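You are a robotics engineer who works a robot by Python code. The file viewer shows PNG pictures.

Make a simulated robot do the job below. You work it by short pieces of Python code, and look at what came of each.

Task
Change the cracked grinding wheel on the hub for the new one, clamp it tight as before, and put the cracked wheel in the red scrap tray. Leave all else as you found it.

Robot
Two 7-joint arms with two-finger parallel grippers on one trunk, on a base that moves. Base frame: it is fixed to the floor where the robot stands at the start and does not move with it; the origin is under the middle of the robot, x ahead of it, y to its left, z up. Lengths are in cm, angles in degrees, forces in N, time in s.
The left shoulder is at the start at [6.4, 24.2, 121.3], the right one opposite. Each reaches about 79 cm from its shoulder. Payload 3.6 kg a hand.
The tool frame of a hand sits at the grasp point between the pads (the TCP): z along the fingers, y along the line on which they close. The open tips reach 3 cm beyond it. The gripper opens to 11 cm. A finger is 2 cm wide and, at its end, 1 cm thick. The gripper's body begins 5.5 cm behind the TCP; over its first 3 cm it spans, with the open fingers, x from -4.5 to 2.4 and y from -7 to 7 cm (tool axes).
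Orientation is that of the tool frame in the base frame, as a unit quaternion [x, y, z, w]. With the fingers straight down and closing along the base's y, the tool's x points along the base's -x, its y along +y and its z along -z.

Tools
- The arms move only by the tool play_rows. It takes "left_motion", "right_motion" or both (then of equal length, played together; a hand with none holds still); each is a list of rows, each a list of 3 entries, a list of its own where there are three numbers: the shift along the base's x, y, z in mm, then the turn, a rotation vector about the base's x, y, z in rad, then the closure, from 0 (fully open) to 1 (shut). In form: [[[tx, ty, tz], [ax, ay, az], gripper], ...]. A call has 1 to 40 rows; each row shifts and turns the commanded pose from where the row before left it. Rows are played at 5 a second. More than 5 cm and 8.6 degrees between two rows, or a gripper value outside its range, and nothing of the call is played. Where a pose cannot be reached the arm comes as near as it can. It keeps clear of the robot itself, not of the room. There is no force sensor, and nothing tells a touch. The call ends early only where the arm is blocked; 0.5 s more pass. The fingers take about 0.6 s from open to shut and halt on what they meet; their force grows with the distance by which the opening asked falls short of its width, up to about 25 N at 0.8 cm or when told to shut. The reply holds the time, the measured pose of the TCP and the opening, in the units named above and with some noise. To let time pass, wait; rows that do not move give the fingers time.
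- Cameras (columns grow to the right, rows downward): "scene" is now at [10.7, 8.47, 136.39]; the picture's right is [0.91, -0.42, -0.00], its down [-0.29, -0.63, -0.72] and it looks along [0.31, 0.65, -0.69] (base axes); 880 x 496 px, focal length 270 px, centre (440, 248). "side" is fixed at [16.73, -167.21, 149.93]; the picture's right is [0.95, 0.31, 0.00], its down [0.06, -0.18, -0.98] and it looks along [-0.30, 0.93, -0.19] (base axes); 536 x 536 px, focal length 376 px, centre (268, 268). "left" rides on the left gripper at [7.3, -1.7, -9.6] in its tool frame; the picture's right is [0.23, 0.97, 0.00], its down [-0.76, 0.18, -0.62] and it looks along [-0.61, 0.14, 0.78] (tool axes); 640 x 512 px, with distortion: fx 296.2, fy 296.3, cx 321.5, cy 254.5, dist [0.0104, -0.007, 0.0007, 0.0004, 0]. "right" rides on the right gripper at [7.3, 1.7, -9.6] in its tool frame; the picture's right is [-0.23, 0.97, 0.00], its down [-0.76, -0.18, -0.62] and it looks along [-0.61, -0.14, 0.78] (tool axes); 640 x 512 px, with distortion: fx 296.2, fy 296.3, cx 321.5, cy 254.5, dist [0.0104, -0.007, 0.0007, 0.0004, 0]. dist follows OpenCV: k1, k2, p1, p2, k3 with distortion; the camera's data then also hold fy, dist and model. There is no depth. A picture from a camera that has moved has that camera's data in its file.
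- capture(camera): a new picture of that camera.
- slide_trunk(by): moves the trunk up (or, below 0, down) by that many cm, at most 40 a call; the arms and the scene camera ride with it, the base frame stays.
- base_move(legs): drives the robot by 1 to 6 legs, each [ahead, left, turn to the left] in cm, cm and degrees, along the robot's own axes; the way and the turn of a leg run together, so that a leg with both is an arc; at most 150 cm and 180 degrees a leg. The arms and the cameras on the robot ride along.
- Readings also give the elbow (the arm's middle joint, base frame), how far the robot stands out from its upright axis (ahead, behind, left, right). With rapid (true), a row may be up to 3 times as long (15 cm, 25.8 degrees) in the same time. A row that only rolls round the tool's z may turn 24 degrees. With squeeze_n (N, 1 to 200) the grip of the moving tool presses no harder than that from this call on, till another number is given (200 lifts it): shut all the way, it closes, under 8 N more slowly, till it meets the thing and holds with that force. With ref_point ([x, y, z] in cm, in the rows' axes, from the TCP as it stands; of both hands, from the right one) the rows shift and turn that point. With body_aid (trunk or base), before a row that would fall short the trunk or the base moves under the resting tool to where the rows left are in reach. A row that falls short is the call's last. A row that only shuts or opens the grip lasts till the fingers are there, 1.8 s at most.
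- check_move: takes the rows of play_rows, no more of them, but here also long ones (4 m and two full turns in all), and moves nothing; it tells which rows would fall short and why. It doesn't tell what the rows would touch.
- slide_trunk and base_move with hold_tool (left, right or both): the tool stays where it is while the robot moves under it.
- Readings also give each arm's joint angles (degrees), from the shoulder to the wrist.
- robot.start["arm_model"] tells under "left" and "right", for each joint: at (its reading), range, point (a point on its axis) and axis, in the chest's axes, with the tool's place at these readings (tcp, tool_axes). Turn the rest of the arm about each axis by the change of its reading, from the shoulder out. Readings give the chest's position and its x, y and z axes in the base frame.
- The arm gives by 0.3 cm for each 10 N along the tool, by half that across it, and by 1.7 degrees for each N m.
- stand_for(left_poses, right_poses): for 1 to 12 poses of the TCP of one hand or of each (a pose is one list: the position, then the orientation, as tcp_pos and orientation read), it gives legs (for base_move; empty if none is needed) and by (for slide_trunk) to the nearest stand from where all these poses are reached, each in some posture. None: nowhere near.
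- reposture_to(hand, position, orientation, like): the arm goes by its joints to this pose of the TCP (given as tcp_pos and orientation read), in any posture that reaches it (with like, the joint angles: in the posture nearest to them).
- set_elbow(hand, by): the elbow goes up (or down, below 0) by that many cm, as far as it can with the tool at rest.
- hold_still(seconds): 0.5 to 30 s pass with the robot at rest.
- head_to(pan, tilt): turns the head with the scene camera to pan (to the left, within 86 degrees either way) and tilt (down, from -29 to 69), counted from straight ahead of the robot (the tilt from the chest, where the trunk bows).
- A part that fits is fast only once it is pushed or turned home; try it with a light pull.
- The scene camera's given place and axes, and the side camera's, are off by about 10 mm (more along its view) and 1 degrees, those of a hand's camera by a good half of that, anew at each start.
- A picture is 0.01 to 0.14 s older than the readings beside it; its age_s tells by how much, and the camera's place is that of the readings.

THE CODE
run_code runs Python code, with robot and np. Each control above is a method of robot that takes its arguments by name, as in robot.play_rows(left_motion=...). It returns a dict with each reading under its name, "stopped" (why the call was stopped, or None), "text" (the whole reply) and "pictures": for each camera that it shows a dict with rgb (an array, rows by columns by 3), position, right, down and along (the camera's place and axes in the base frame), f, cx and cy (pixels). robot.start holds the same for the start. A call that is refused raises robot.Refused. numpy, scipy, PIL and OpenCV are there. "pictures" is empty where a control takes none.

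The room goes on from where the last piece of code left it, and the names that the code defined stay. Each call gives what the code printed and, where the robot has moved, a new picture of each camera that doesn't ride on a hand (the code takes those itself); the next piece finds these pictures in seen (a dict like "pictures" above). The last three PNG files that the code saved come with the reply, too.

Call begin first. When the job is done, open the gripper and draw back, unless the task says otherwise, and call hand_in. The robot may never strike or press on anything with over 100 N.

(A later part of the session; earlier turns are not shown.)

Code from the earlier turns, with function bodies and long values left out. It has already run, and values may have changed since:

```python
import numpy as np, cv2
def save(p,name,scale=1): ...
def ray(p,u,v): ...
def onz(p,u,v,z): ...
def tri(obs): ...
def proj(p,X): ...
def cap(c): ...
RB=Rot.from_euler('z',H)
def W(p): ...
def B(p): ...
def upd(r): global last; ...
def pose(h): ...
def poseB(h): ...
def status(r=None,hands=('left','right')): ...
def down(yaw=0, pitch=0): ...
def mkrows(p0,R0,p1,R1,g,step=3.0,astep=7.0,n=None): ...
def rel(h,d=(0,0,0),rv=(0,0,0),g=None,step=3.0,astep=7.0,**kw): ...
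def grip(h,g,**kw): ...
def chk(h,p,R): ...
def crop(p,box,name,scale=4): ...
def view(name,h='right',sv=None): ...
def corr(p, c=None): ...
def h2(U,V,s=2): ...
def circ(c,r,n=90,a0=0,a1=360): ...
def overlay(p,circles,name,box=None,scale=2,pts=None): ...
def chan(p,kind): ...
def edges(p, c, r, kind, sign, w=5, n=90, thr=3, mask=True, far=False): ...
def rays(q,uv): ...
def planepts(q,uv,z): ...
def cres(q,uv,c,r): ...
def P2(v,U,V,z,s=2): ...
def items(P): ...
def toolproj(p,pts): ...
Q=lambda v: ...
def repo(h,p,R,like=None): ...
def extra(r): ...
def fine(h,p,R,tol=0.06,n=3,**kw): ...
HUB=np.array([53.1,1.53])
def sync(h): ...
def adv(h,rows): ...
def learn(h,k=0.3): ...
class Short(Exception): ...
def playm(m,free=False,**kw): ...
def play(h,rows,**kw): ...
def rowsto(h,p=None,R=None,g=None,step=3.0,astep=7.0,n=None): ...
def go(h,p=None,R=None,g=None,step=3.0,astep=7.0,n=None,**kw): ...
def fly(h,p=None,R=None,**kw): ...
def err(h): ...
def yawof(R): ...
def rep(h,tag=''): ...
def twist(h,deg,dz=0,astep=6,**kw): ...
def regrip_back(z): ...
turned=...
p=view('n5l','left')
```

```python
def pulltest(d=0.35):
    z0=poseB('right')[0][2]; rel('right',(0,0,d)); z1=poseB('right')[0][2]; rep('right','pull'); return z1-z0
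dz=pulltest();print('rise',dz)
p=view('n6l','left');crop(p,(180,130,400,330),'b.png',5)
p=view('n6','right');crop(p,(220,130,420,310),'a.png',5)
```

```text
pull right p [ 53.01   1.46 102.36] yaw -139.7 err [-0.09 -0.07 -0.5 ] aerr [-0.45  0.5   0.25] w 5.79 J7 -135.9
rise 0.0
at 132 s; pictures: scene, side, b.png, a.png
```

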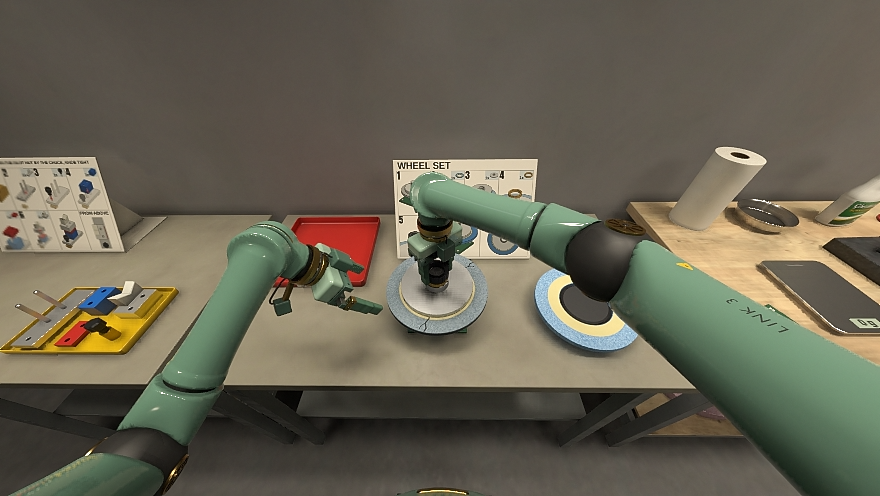

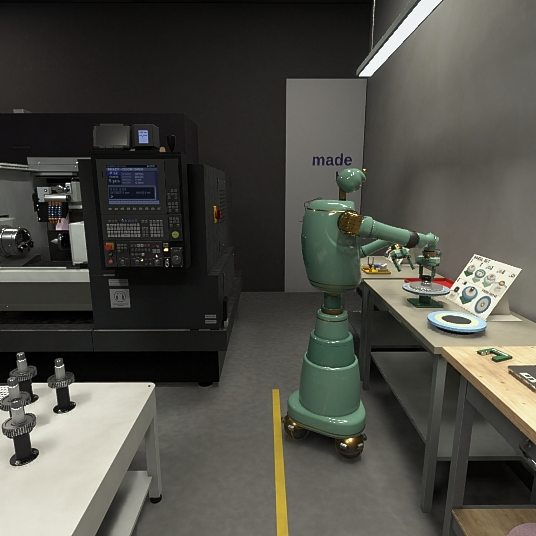

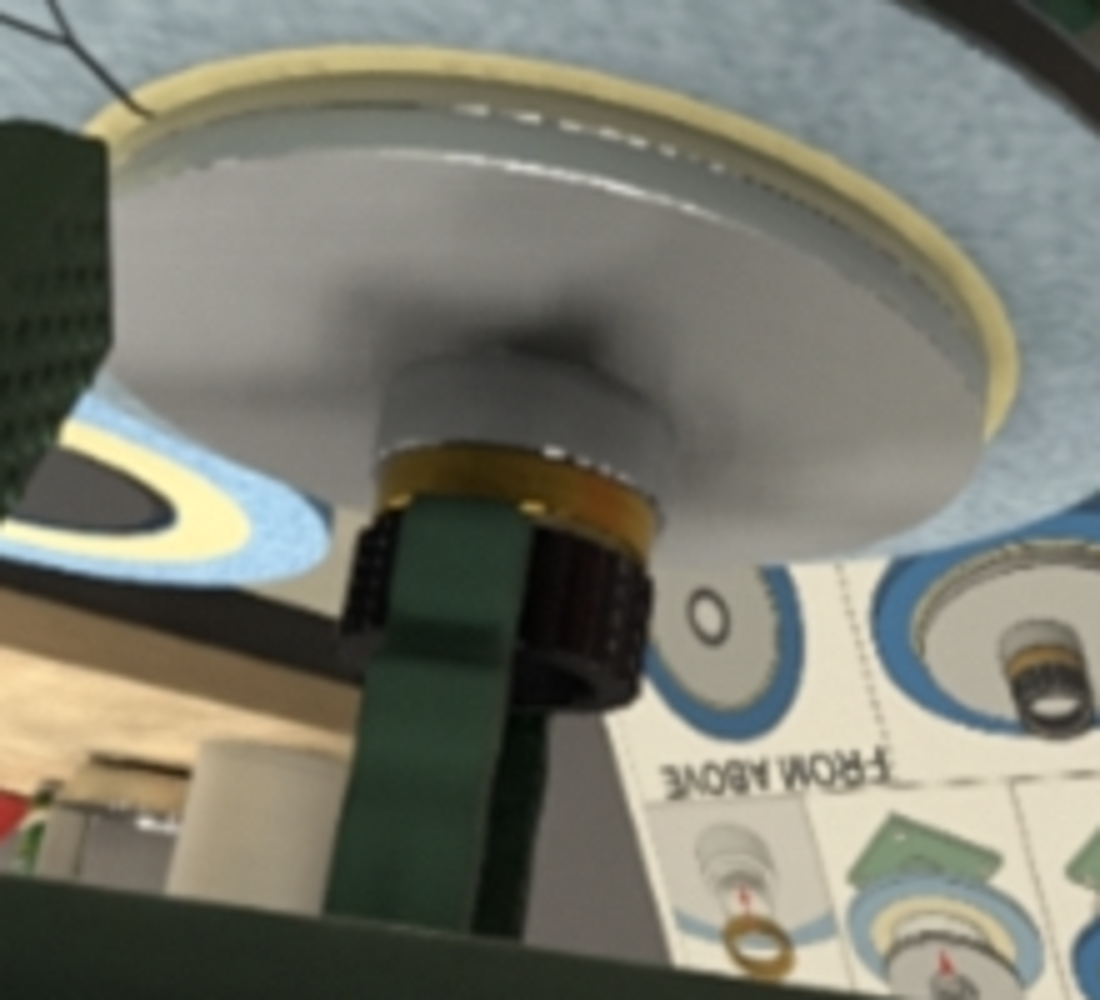

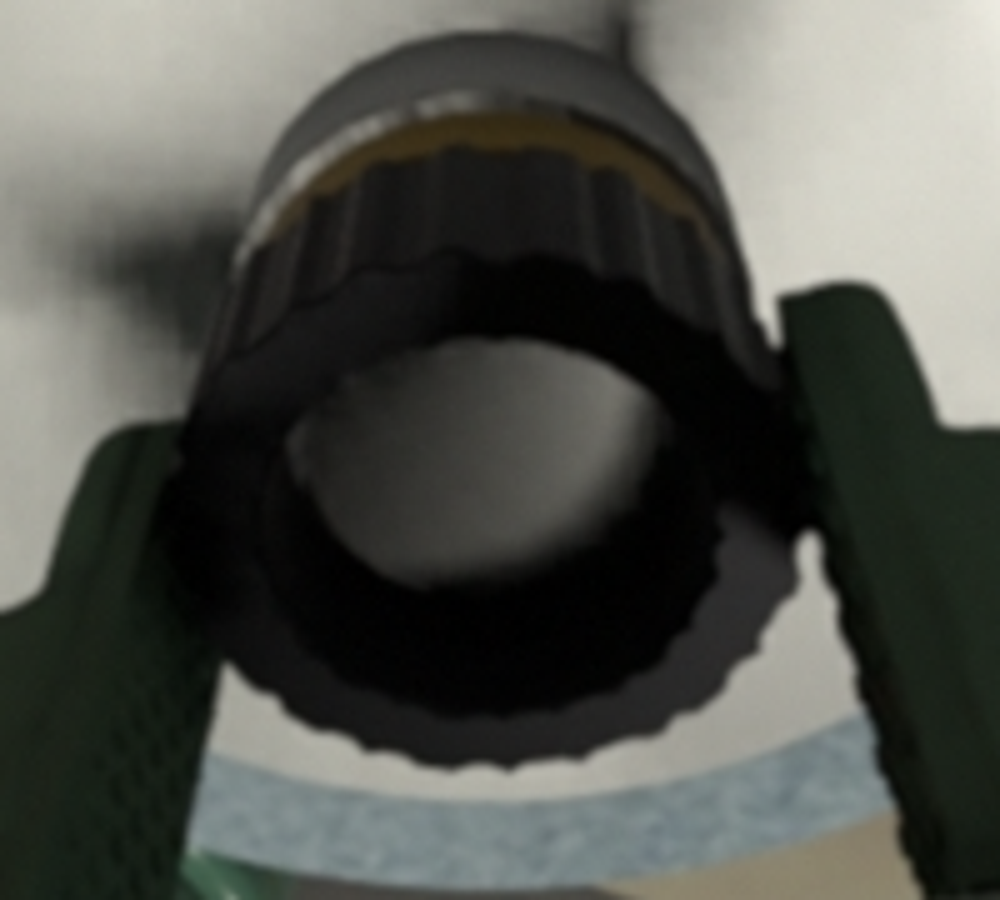

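```python
def stroke(z):
    global turned
    regrip_back(z)
    z0=poseB('right')[0][2]
    go('right',[*HUB,z0+0.45]);rep('right','pull')
    for i in range(10):
        twist('right',29,dz=0.2*29/360);turned+=29;rep('right',turned)
        if poseB('right')[0][2]-z0-0.016*(i+1)>0.25: print('seems free');return True
    return False
free=stroke(102.35)
p=view('n7l','left');crop(p,(180,130,400,330),'b.png',5)
p=view('n7','right');crop(p,(220,130,420,310),'a.png',5)
```

```text
back right p [ 53.     1.69 102.03] yaw -69.7 err [-0.1   0.16 -0.32] aerr [-0.49 -0.01  0.25] w 7.66 J7 145.3
shut right p [ 52.99   1.66 102.06] yaw -69.5 err [-0.11  0.13 -0.29] aerr [-0.4  -0.09  0.51] w 5.73 J7 145.2
pull right p [ 52.99   1.66 102.06] yaw -69.5 err [-0.11  0.13 -0.45] aerr [-0.4  -0.09  0.51] w 5.73 J7 145.3
609 right p [ 53.     1.67 102.08] yaw -40.7 err [-0.1   0.14 -0.45] aerr [-0.37 -0.19  0.26] w 5.73 J7 118.6
638 right p [ 53.07   1.61 102.09] yaw -11.8 err [-0.03  0.08 -0.45] aerr [-0.17 -0.19  0.17] w 5.73 J7 90.6
667 right p [ 53.07   1.62 102.11] yaw 17.3 err [-0.03  0.09 -0.45] aerr [ 0.11 -0.34  0.27] w 5.73 J7 63.2
696 right p [ 53.06   1.63 102.13] yaw 46.4 err [-0.04  0.1  -0.44] aerr [ 0.22 -0.42  0.37] w 5.73 J7 34.5
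725 right p [ 53.05   1.63 102.14] yaw 75.2 err [-0.05  0.1  -0.45] aerr [ 0.26 -0.25  0.18] w 5.73 J7 6.7
754 right p [ 52.91   1.67 102.13] yaw 104.2 err [-0.19  0.14 -0.48] aerr [ 0.32 -0.01  0.2 ] w 5.73 J7 -22.0
783 right p [ 52.9    1.65 102.14] yaw 133.0 err [-0.2   0.12 -0.48] aerr [0.38 0.17 0.03] w 5.73 J7 -50.2
812 right p [ 52.9    1.64 102.16] yaw 162.3 err [-0.2   0.11 -0.48] aerr [0.25 0.4  0.33] w 5.73 J7 -79.3
841 right p [ 52.9    1.63 102.18] yaw -168.9 err [-0.2   0.1  -0.47] aerr [-0.09  0.35  0.06] w 5.73 J7 -107.6
870 right p [ 52.97   1.49 102.2 ] yaw -139.7 err [-0.13 -0.04 -0.47] aerr [-0.2   0.43  0.25] w 5.73 J7 -136.2
at 154 s; pictures: scene, side, b.png, a.png
```

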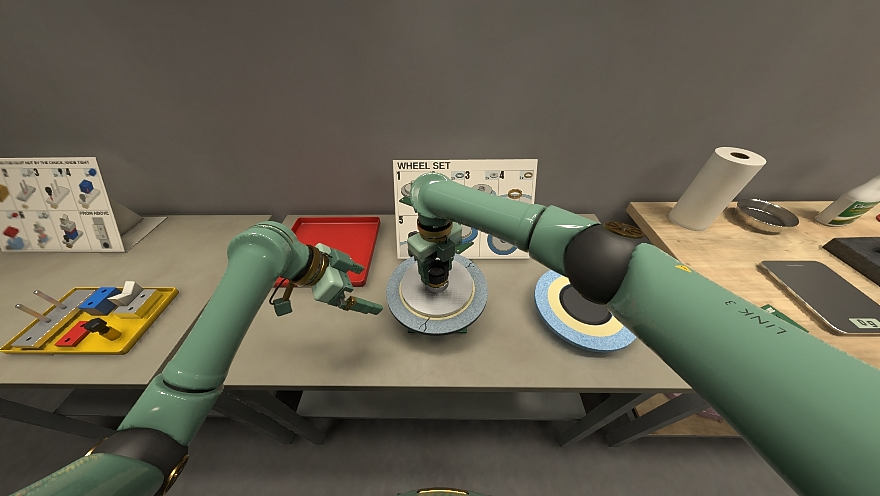

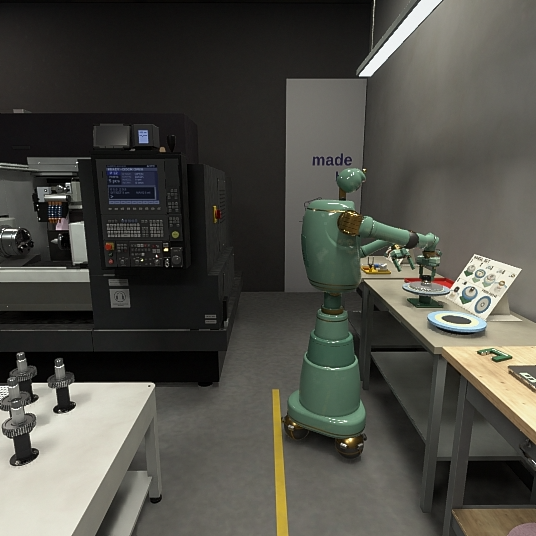

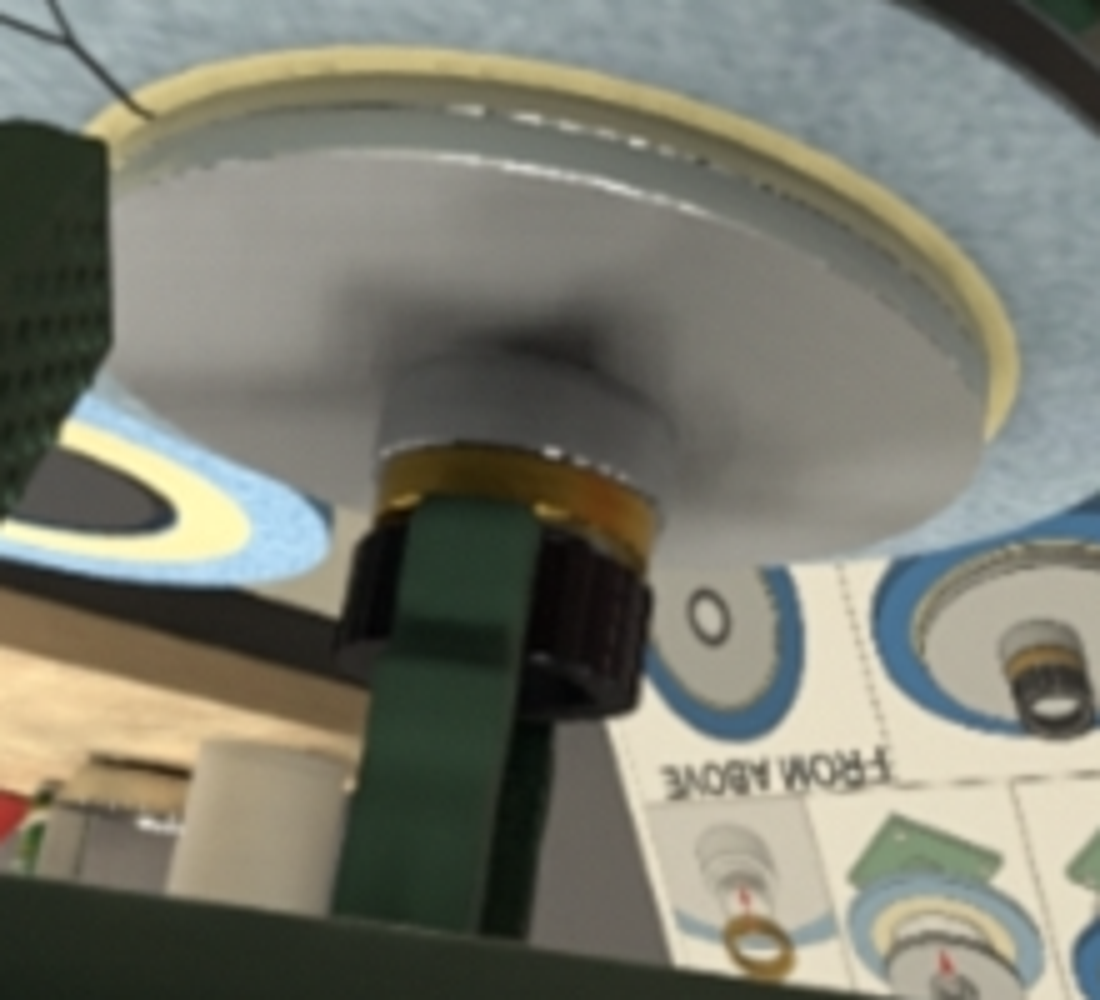

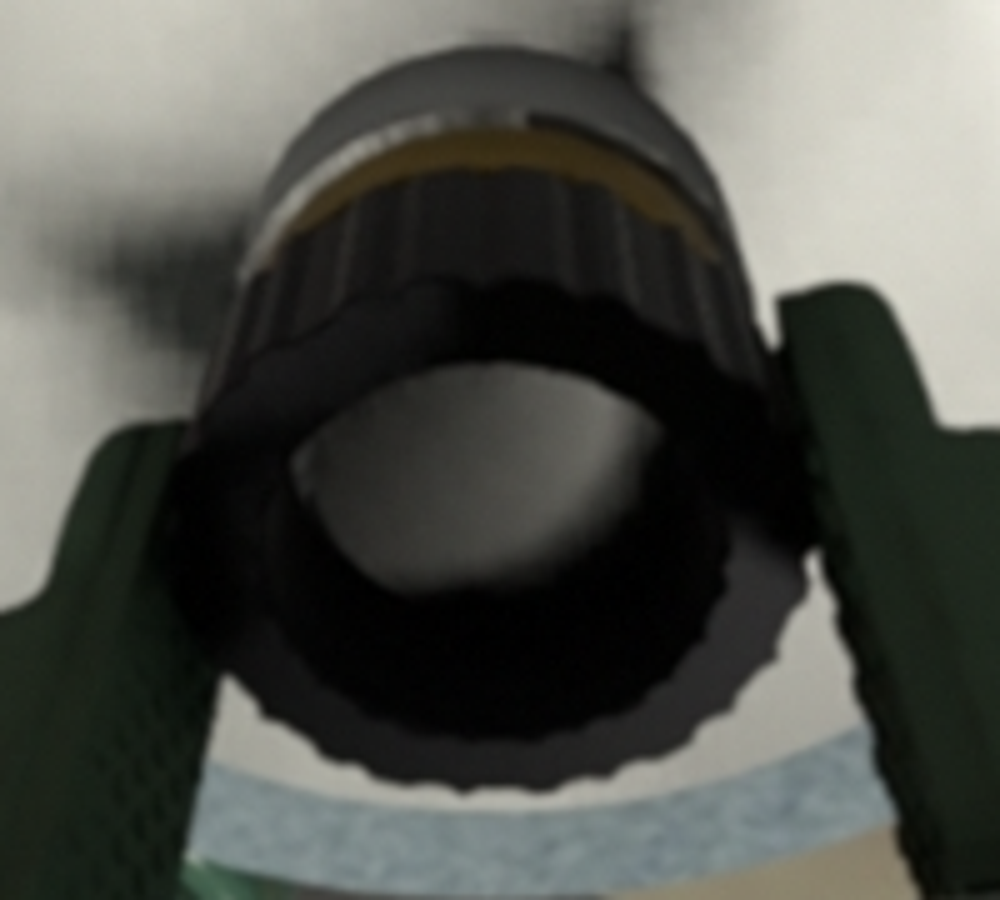

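```python
dz=pulltest(0.3);print('rise',dz)
def stroke(z):
    global turned
    regrip_back(z)
    z0=poseB('right')[0][2]
    go('right',[*HUB,z0+0.6]);rep('right','pull')
    for i in range(10):
        twist('right',29,dz=0.2*29/360);turned+=29;rep('right',turned)
        if poseB('right')[0][2]-z0-0.016*(i+1)>0.2: print('seems free');return True
    return False
if dz<0.15:
    free=stroke(102.7)
p=view('n8l','left');crop(p,(180,130,400,330),'b.png',5)
p=view('n8','right');crop(p,(220,130,420,310),'a.png',5)
```

```text
pull right p [ 52.97   1.49 102.2 ] yaw -139.7 err [-0.13 -0.04 -0.77] aerr [-0.2   0.43  0.25] w 5.73 J7 -136.1
rise 0.0
back right p [ 53.21   1.7  102.37] yaw -70.2 err [ 0.11  0.17 -0.33] aerr [-0.32 -0.01 -0.21] w 7.74 J7 145.9
shut right p [ 53.1    1.59 102.26] yaw -69.7 err [-0.    0.06 -0.44] aerr [-0.49 -0.01  0.3 ] w 5.74 J7 145.6
pull right p [ 53.1    1.59 102.26] yaw -69.7 err [-0.    0.06 -0.6 ] aerr [-0.49 -0.01  0.3 ] w 5.74 J7 145.6
899 right p [ 53.13   1.61 102.28] yaw -40.7 err [ 0.03  0.08 -0.6 ] aerr [-0.31 -0.09  0.26] w 5.74 J7 118.7
928 right p [ 53.14   1.65 102.29] yaw -11.7 err [ 0.04  0.12 -0.6 ] aerr [-0.31 -0.27  0.29] w 5.74 J7 91.0
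957 right p [ 53.14   1.68 102.31] yaw 17.3 err [ 0.04  0.15 -0.6 ] aerr [-0.   -0.34  0.27] w 5.74 J7 63.6
986 right p [ 52.97   1.68 102.26] yaw 46.5 err [-0.13  0.15 -0.66] aerr [ 0.31 -0.28  0.52] w 5.74 J7 34.6
1015 right p [ 52.94   1.7  102.28] yaw 75.3 err [-0.16  0.17 -0.66] aerr [ 0.42 -0.29  0.34] w 5.74 J7 6.7
1044 right p [ 52.99   1.58 102.28] yaw 104.4 err [-0.11  0.05 -0.68] aerr [ 0.32 -0.01  0.36] w 5.74 J7 -21.5
1073 right p [ 52.95   1.56 102.29] yaw 133.4 err [-0.15  0.03 -0.68] aerr [0.47 0.11 0.39] w 5.74 J7 -50.2
1102 right p [ 52.89   1.68 102.4 ] yaw 162.2 err [-0.21  0.15 -0.59] aerr [0.36 0.37 0.21] w 5.74 J7 -78.4
1131 right p [ 52.88   1.64 102.41] yaw -168.6 err [-0.22  0.11 -0.59] aerr [0.14 0.34 0.42] w 5.74 J7 -107.2
1160 right p [ 53.04   1.65 102.38] yaw -139.5 err [-0.06  0.12 -0.64] aerr [-0.22  0.54  0.51] w 5.74 J7 -135.9
at 176 s; pictures: scene, side, b.png, a.png
```

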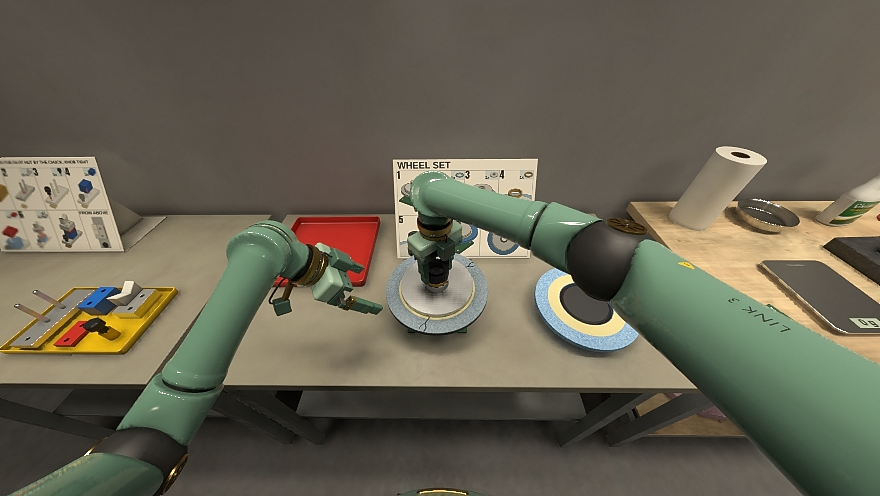

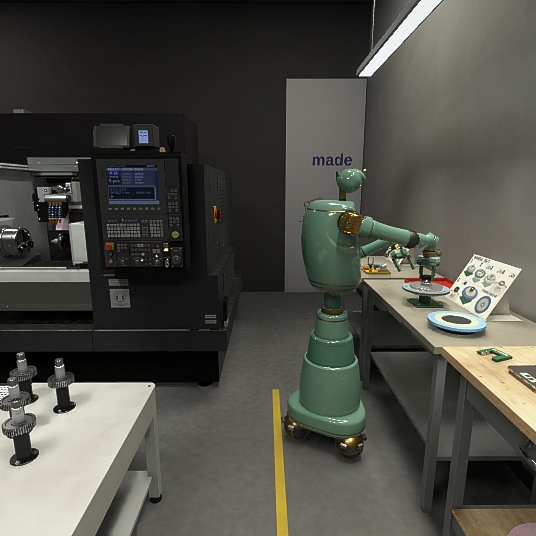

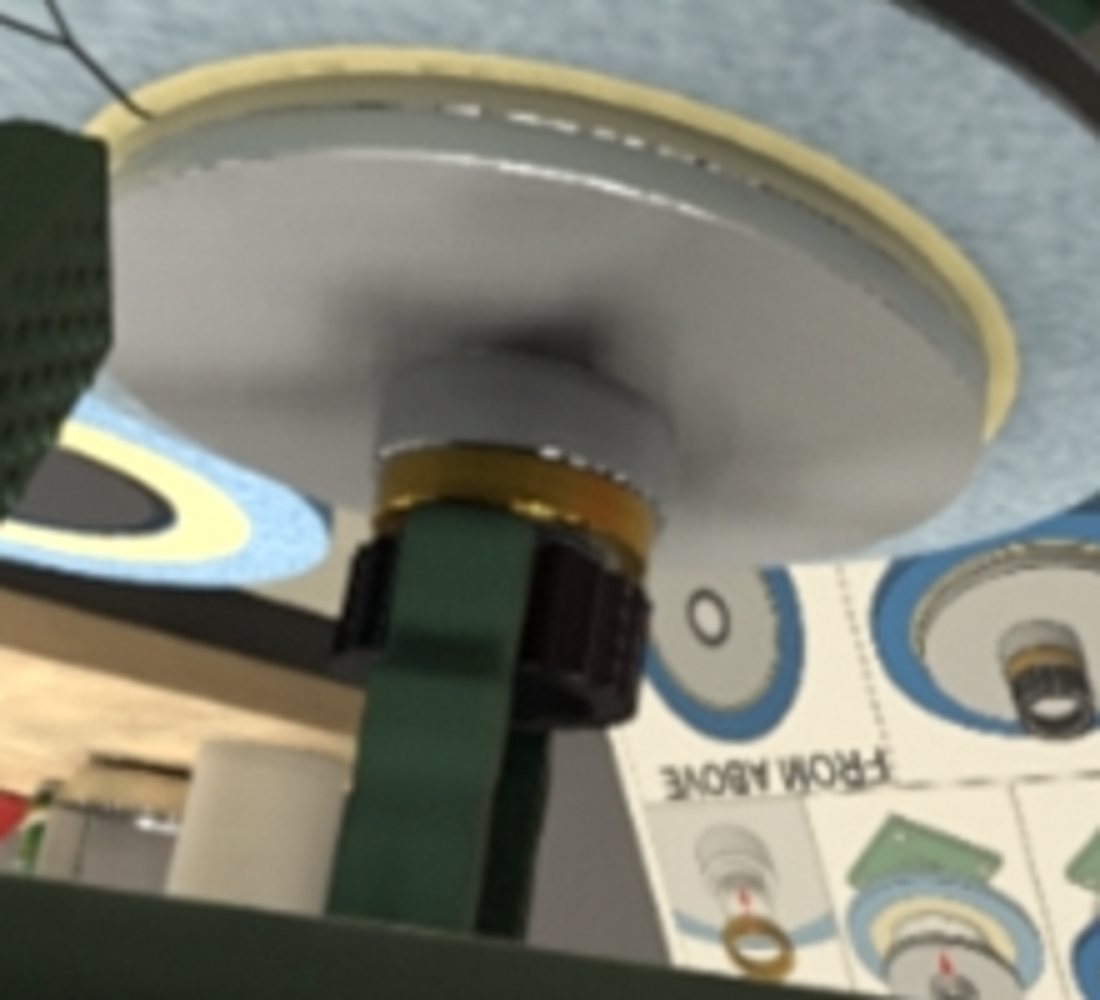

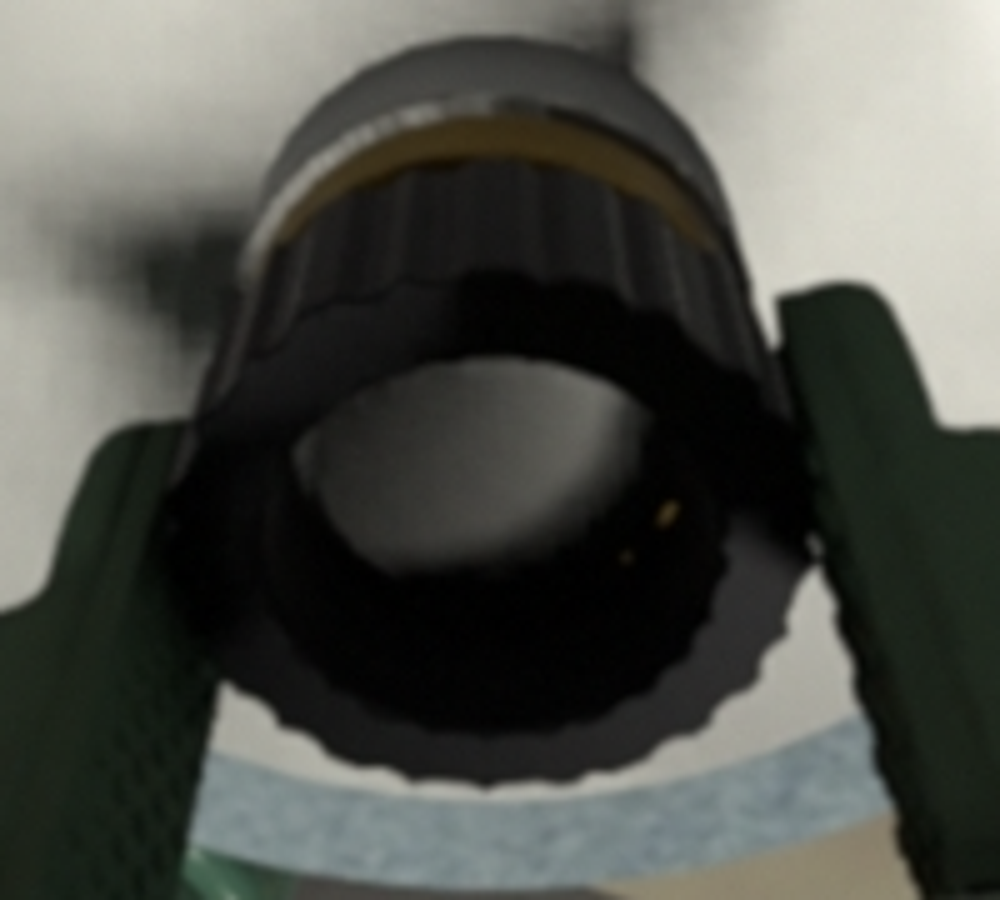

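```python
dz=pulltest(0.3);print('rise',dz)
if dz<0.15:
    free=stroke(102.85)
p=view('n9l','left');crop(p,(180,130,400,330),'b.png',5)
p=view('n9','right');crop(p,(220,130,420,310),'a.png',5)
```

```text
pull right p [ 53.04   1.65 102.38] yaw -139.6 err [-0.06  0.12 -0.94] aerr [-0.09  0.45  0.41] w 5.74 J7 -135.5
rise 0.0
back right p [ 53.09   1.6  102.33] yaw -69.7 err [-0.01  0.07 -0.52] aerr [-0.56 -0.42  0.25] w 7.71 J7 146.9
shut right p [ 52.96   1.54 102.29] yaw -69.4 err [-0.14  0.01 -0.56] aerr [-0.32 -0.17  0.56] w 5.78 J7 146.4
pull right p [ 52.96   1.54 102.29] yaw -69.4 err [-0.14  0.01 -0.6 ] aerr [-0.32 -0.17  0.56] w 5.78 J7 146.4
1189 right p [ 53.16   1.62 102.28] yaw -40.9 err [ 0.06  0.09 -0.63] aerr [-0.23 -0.4   0.14] w 5.78 J7 118.8
1218 right p [ 53.19   1.66 102.29] yaw -11.7 err [ 0.09  0.13 -0.63] aerr [-0.01 -0.47  0.29] w 5.78 J7 91.2
1247 right p [ 53.11   1.72 102.27] yaw 17.5 err [ 0.01  0.19 -0.67] aerr [ 0.23 -0.35  0.48] w 5.78 J7 62.7
1276 right p [ 53.08   1.76 102.29] yaw 46.5 err [-0.02  0.23 -0.66] aerr [ 0.31 -0.28  0.52] w 5.78 J7 34.8
1305 right p [ 53.07   1.64 102.34] yaw 75.5 err [-0.03  0.11 -0.63] aerr [ 0.57 -0.08  0.5 ] w 5.78 J7 6.0
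1334 right p [ 52.97   1.87 102.33] yaw 104.3 err [-0.13  0.34 -0.66] aerr [0.41 0.23 0.3 ] w 5.78 J7 -22.2
1363 right p [ 52.92   1.84 102.35] yaw 133.2 err [-0.18  0.31 -0.65] aerr [0.34 0.33 0.25] w 5.78 J7 -50.3
1392 right p [ 52.86   1.5  102.31] yaw 162.3 err [-0.24 -0.03 -0.71] aerr [0.03 0.47 0.33] w 5.78 J7 -78.7
1421 right p [ 52.91   1.67 102.4 ] yaw -168.6 err [-0.19  0.14 -0.63] aerr [-0.19  0.59  0.42] w 5.78 J7 -107.3
1450 right p [ 52.92   1.51 102.42] yaw -139.4 err [-0.18 -0.02 -0.63] aerr [-0.42  0.38  0.61] w 5.78 J7 -136.0
at 197 s; pictures: scene, side, b.png, a.png
```

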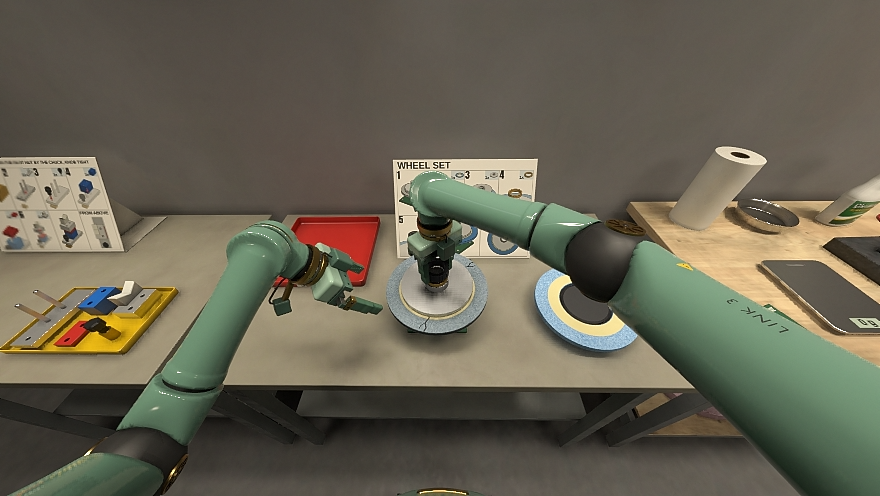

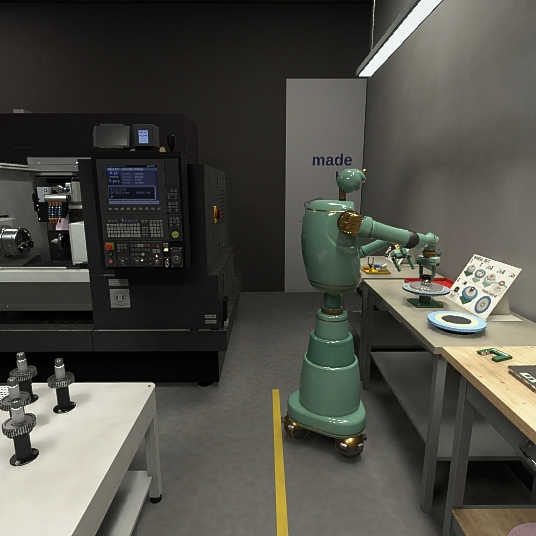

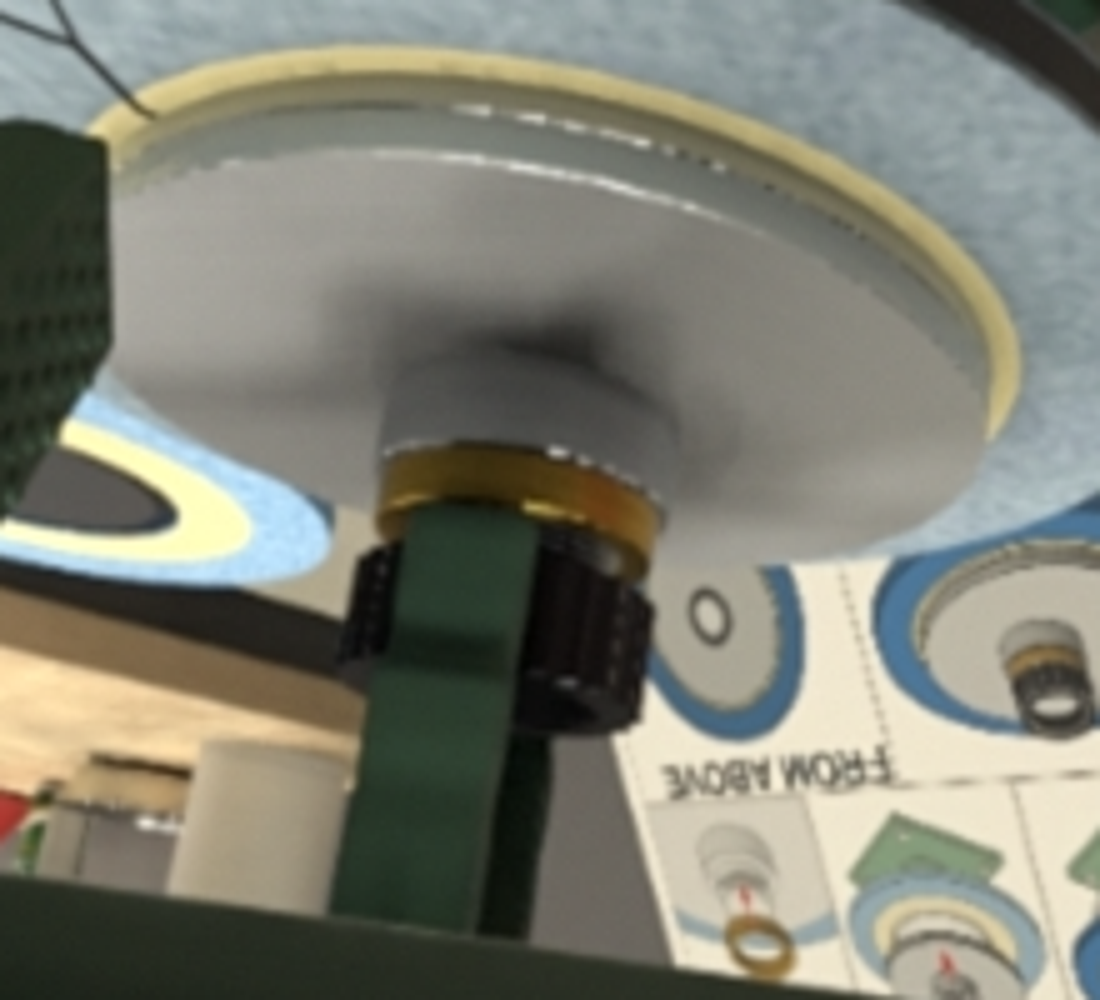

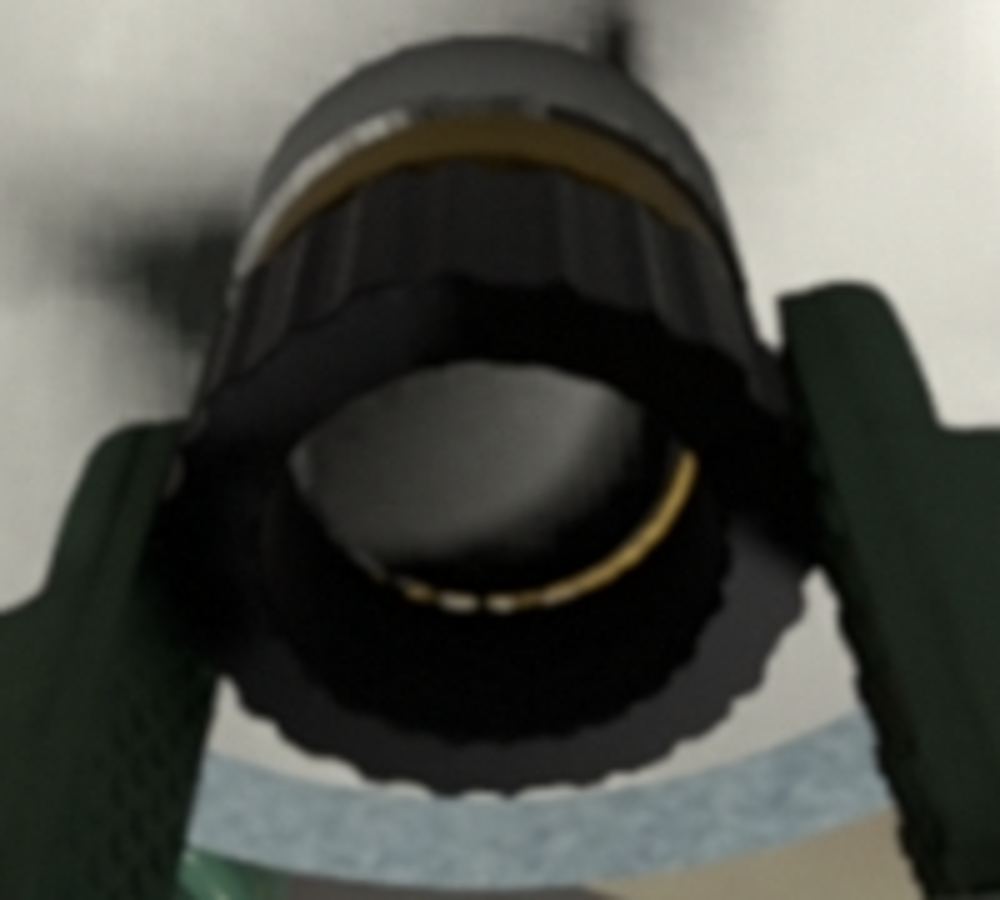

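```python
dz=pulltest(0.4);print('rise',dz)
if dz<0.15:
    twist('right',20,dz=0.01);turned+=20;rep('right',turned)
p=view('n10l','left');crop(p,(180,130,400,330),'b.png',5)
p=view('n10','right');crop(p,(220,130,420,310),'a.png',5)
```

```text
pull right p [ 53.08   1.66 102.52] yaw -139.2 err [-0.02  0.13 -0.93] aerr [-0.49  0.72  0.77] w 5.78 J7 -135.9
rise 0.09999999999999432
1470 right p [ 53.11   1.66 102.58] yaw -119.5 err [ 0.01  0.13 -0.88] aerr [-0.27  0.39  0.49] w 5.78 J7 -155.2
at 200 s; pictures: scene, side, b.png, a.png
```

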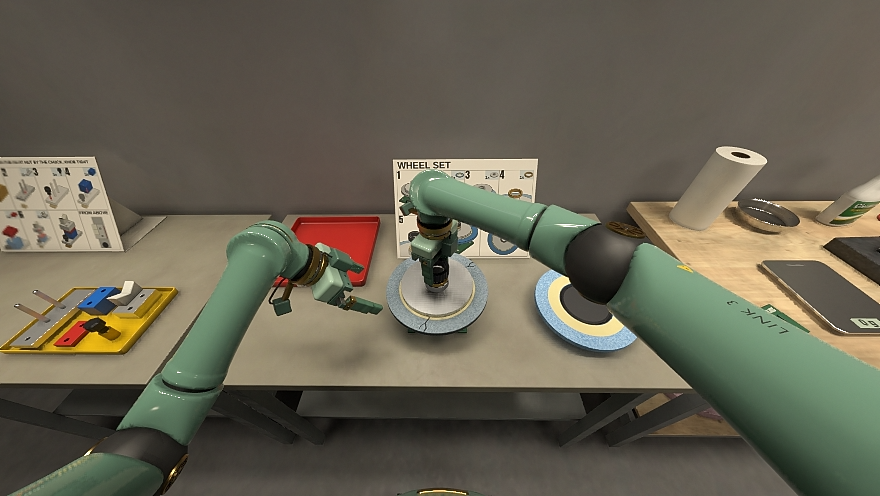

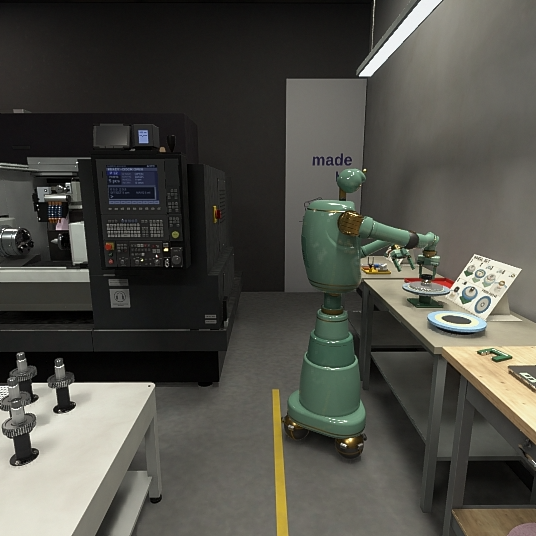

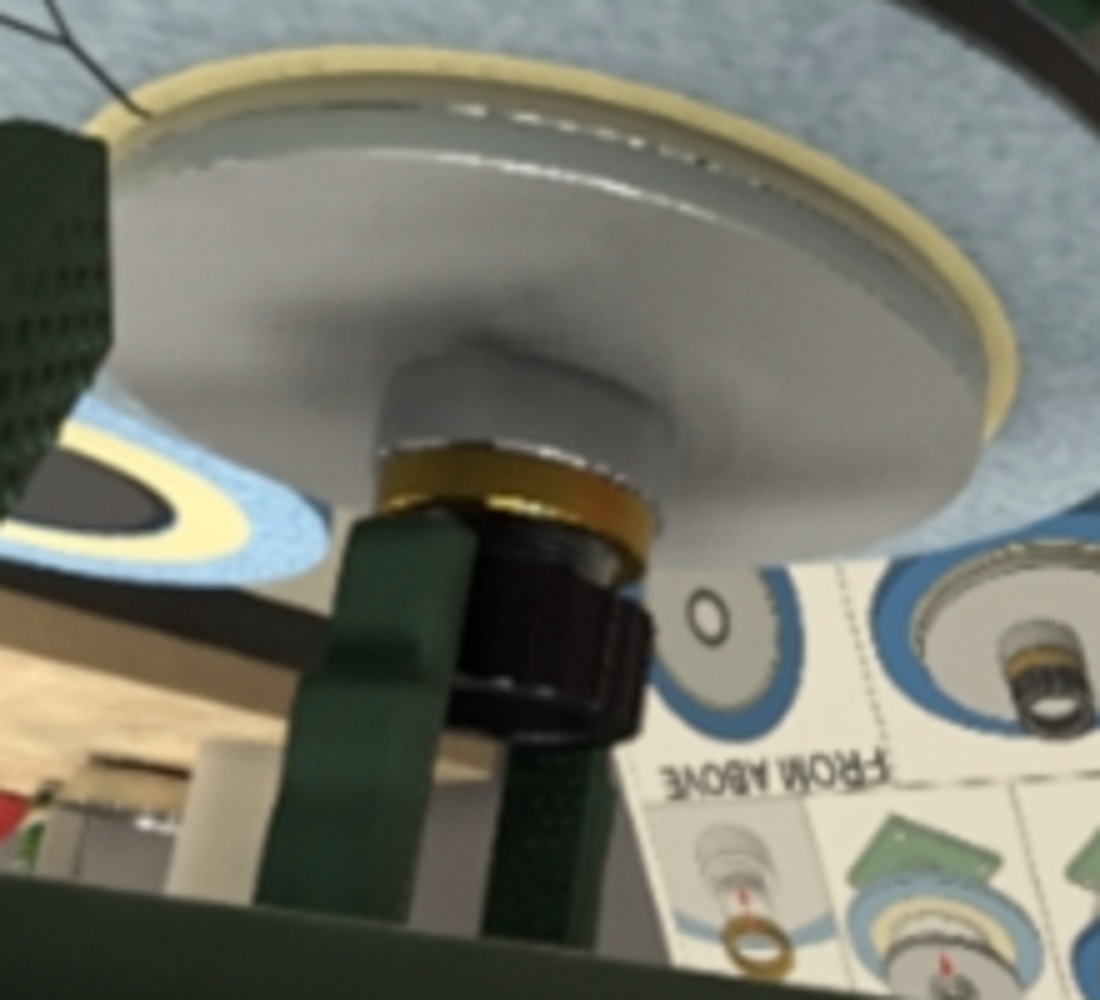

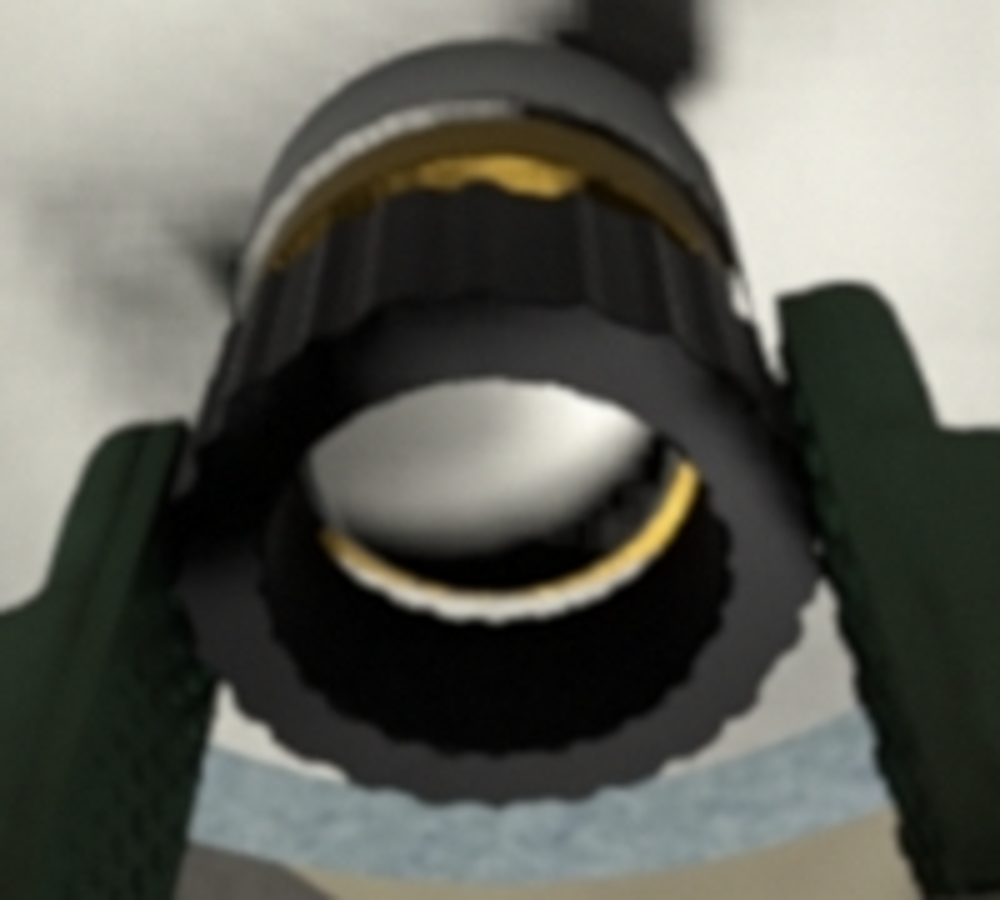

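```python
dz=pulltest(0.4);print('rise',dz)
if dz>0.2:
    dz=pulltest(1.0);print('rise',dz)
p=view('n11l','left');crop(p,(180,130,400,330),'b.png',5)
p=view('n11','right');crop(p,(220,130,420,310),'a.png',5)
```

```text
pull right p [ 53.05   1.63 102.98] yaw -119.8 err [-0.05  0.1  -0.88] aerr [-0.44  0.2   0.17] w 5.74 J7 -154.5
rise 0.4300000000000068
pull right p [ 52.87   1.47 104.19] yaw -119.7 err [-0.23 -0.06 -0.67] aerr [-0.23  0.28  0.33] w 5.74 J7 -153.3
rise 1.2099999999999937
at 202 s; pictures: scene, side, b.png, a.png
```

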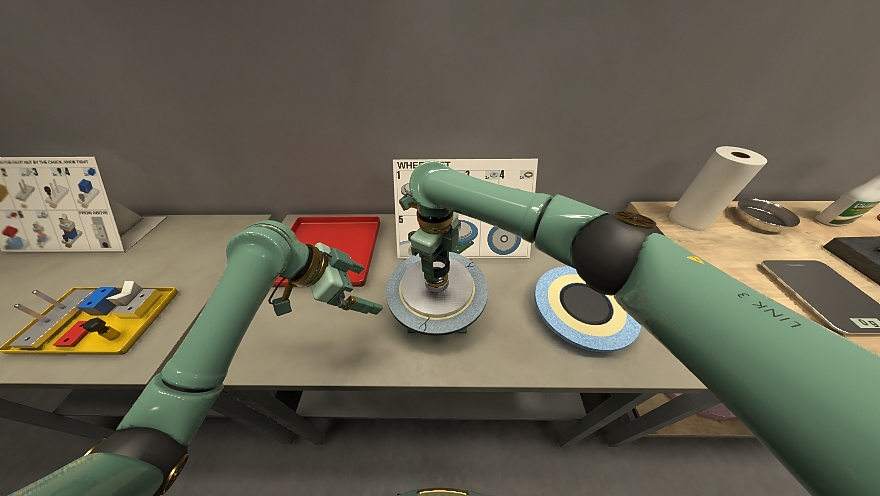

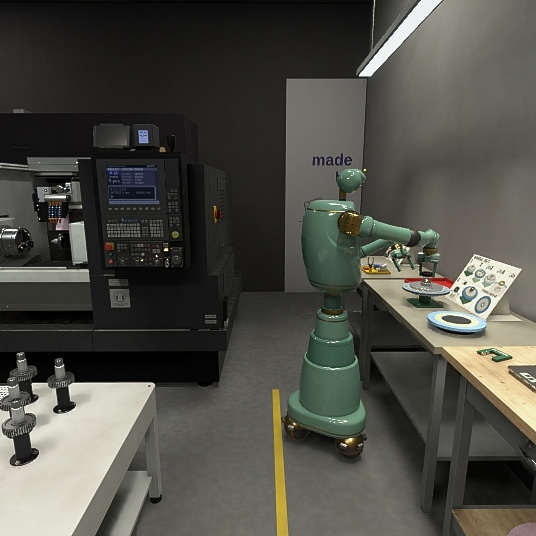

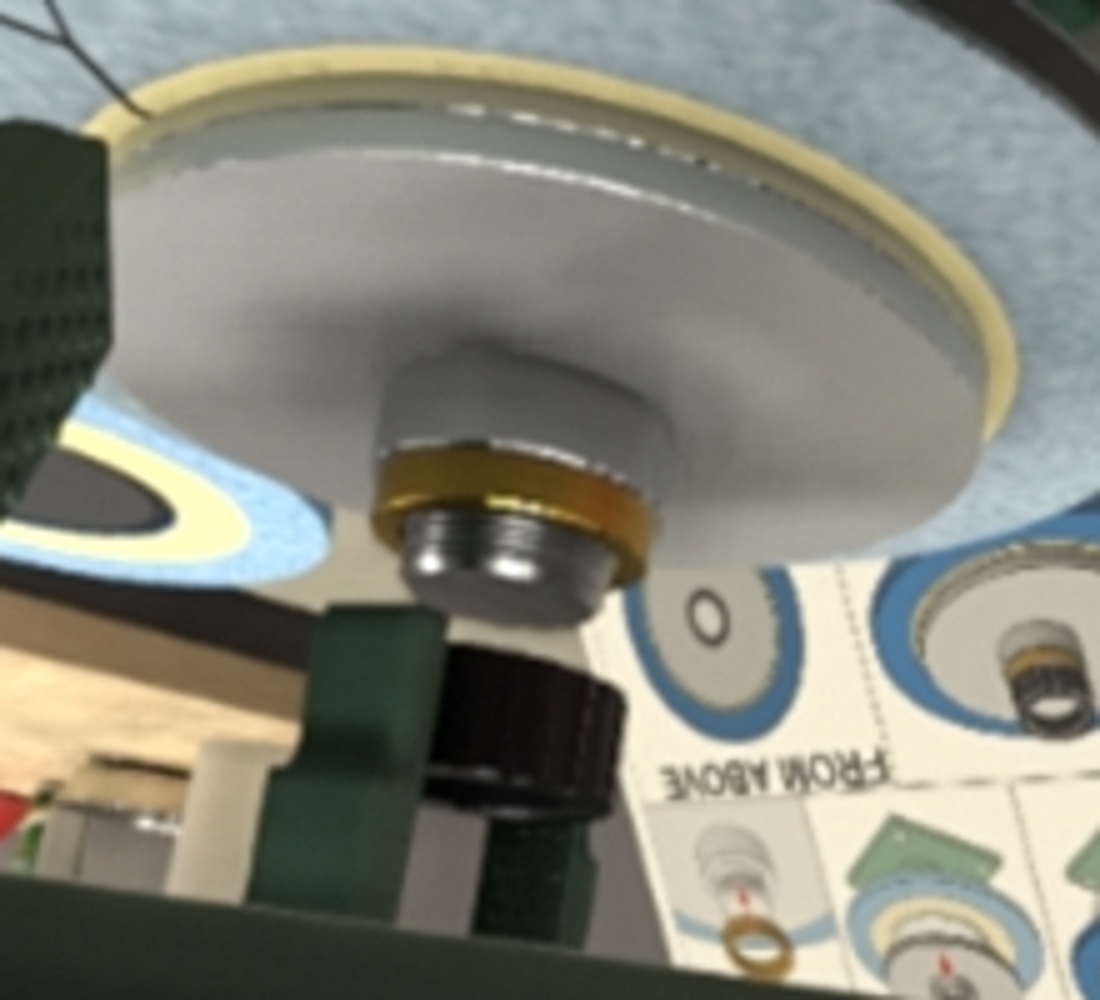

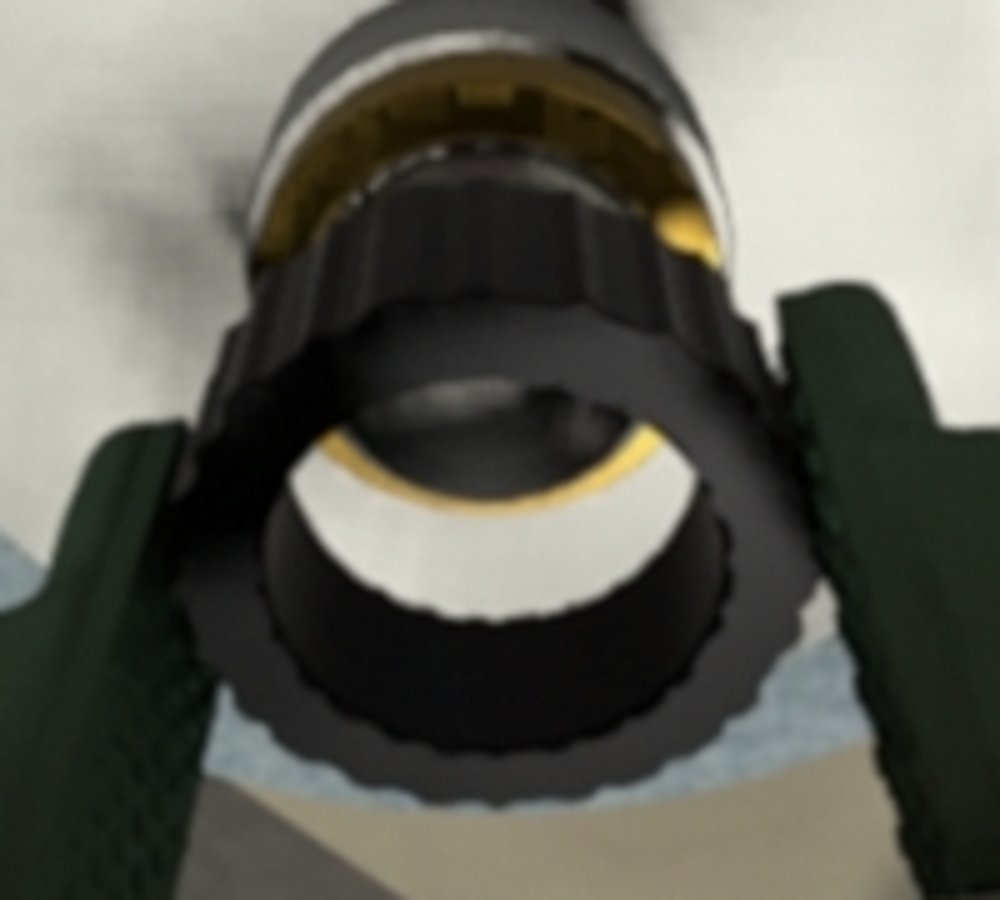

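```python
def quant(rows):
    out=[];et=np.zeros(3);ea=np.zeros(3)
    for t,a,g in rows:
        tt=np.round(np.array(t)+et,1);et=et+np.array(t)-tt
        aa=np.round(np.array(a)+ea,3);ea=ea+np.array(a)-aa
        out.append([[float(x) for x in tt],[float(x) for x in aa],float(g)])
    return out
def playm(m,free=False,**kw):
    m={h:quant(rows) for h,rows in m.items()}
    n=len(next(iter(m.values())))
    for i in range(0,n,40):
        r=upd(robot.play_rows(**{h+'_motion':rows[i:i+40] for h,rows in m.items()},**kw)); extra(r)
        for h,rows in m.items(): adv(h,rows[i:i+40])
        if r['stopped'] or 'out of reach' in r['text']:
            for h in m: sync(h)
            status(); raise Short(str(r['stopped']))
    if free:
        for h in m: learn(h)
    return r
sync('right')
fly('right',[*HUB,108]);twist('right',-150,astep=15);rep('right')
def PB(p,R): return [float(x) for x in W(p)]+[float(x) for x in (RB*R).as_quat()]
for U in [74.5,72.5]:
  for tilt in [0,15]:
    r=robot.stand_for(left_poses=[PB([U,38+12.4,88.4],down(-90,tilt)),PB([U,38+12.4,100],down(-90,tilt))],right_poses=[PB([U,38-12.4,88.4],down(90,tilt)),PB([U,38-12.4,100],down(90,tilt))])
    print(U,tilt,r['text'])
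```

```text
right p [ 53.48   1.74 107.97] yaw 90.3 err [ 0.38  0.17 -0.01] aerr [-0.01  0.4   0.  ] w 5.74 J7 -6.4
74.5 0 legs: None
by: None
74.5 15 legs: [[7.5, 37.5, 0.0]]
by: -30.0
72.5 0 legs: [[7.5, 37.5, 0.0]]
by: -30.0
72.5 15 legs: [[7.5, 37.5, 0.0]]
by: -30.0
at 205 s; pictures: scene, side
```

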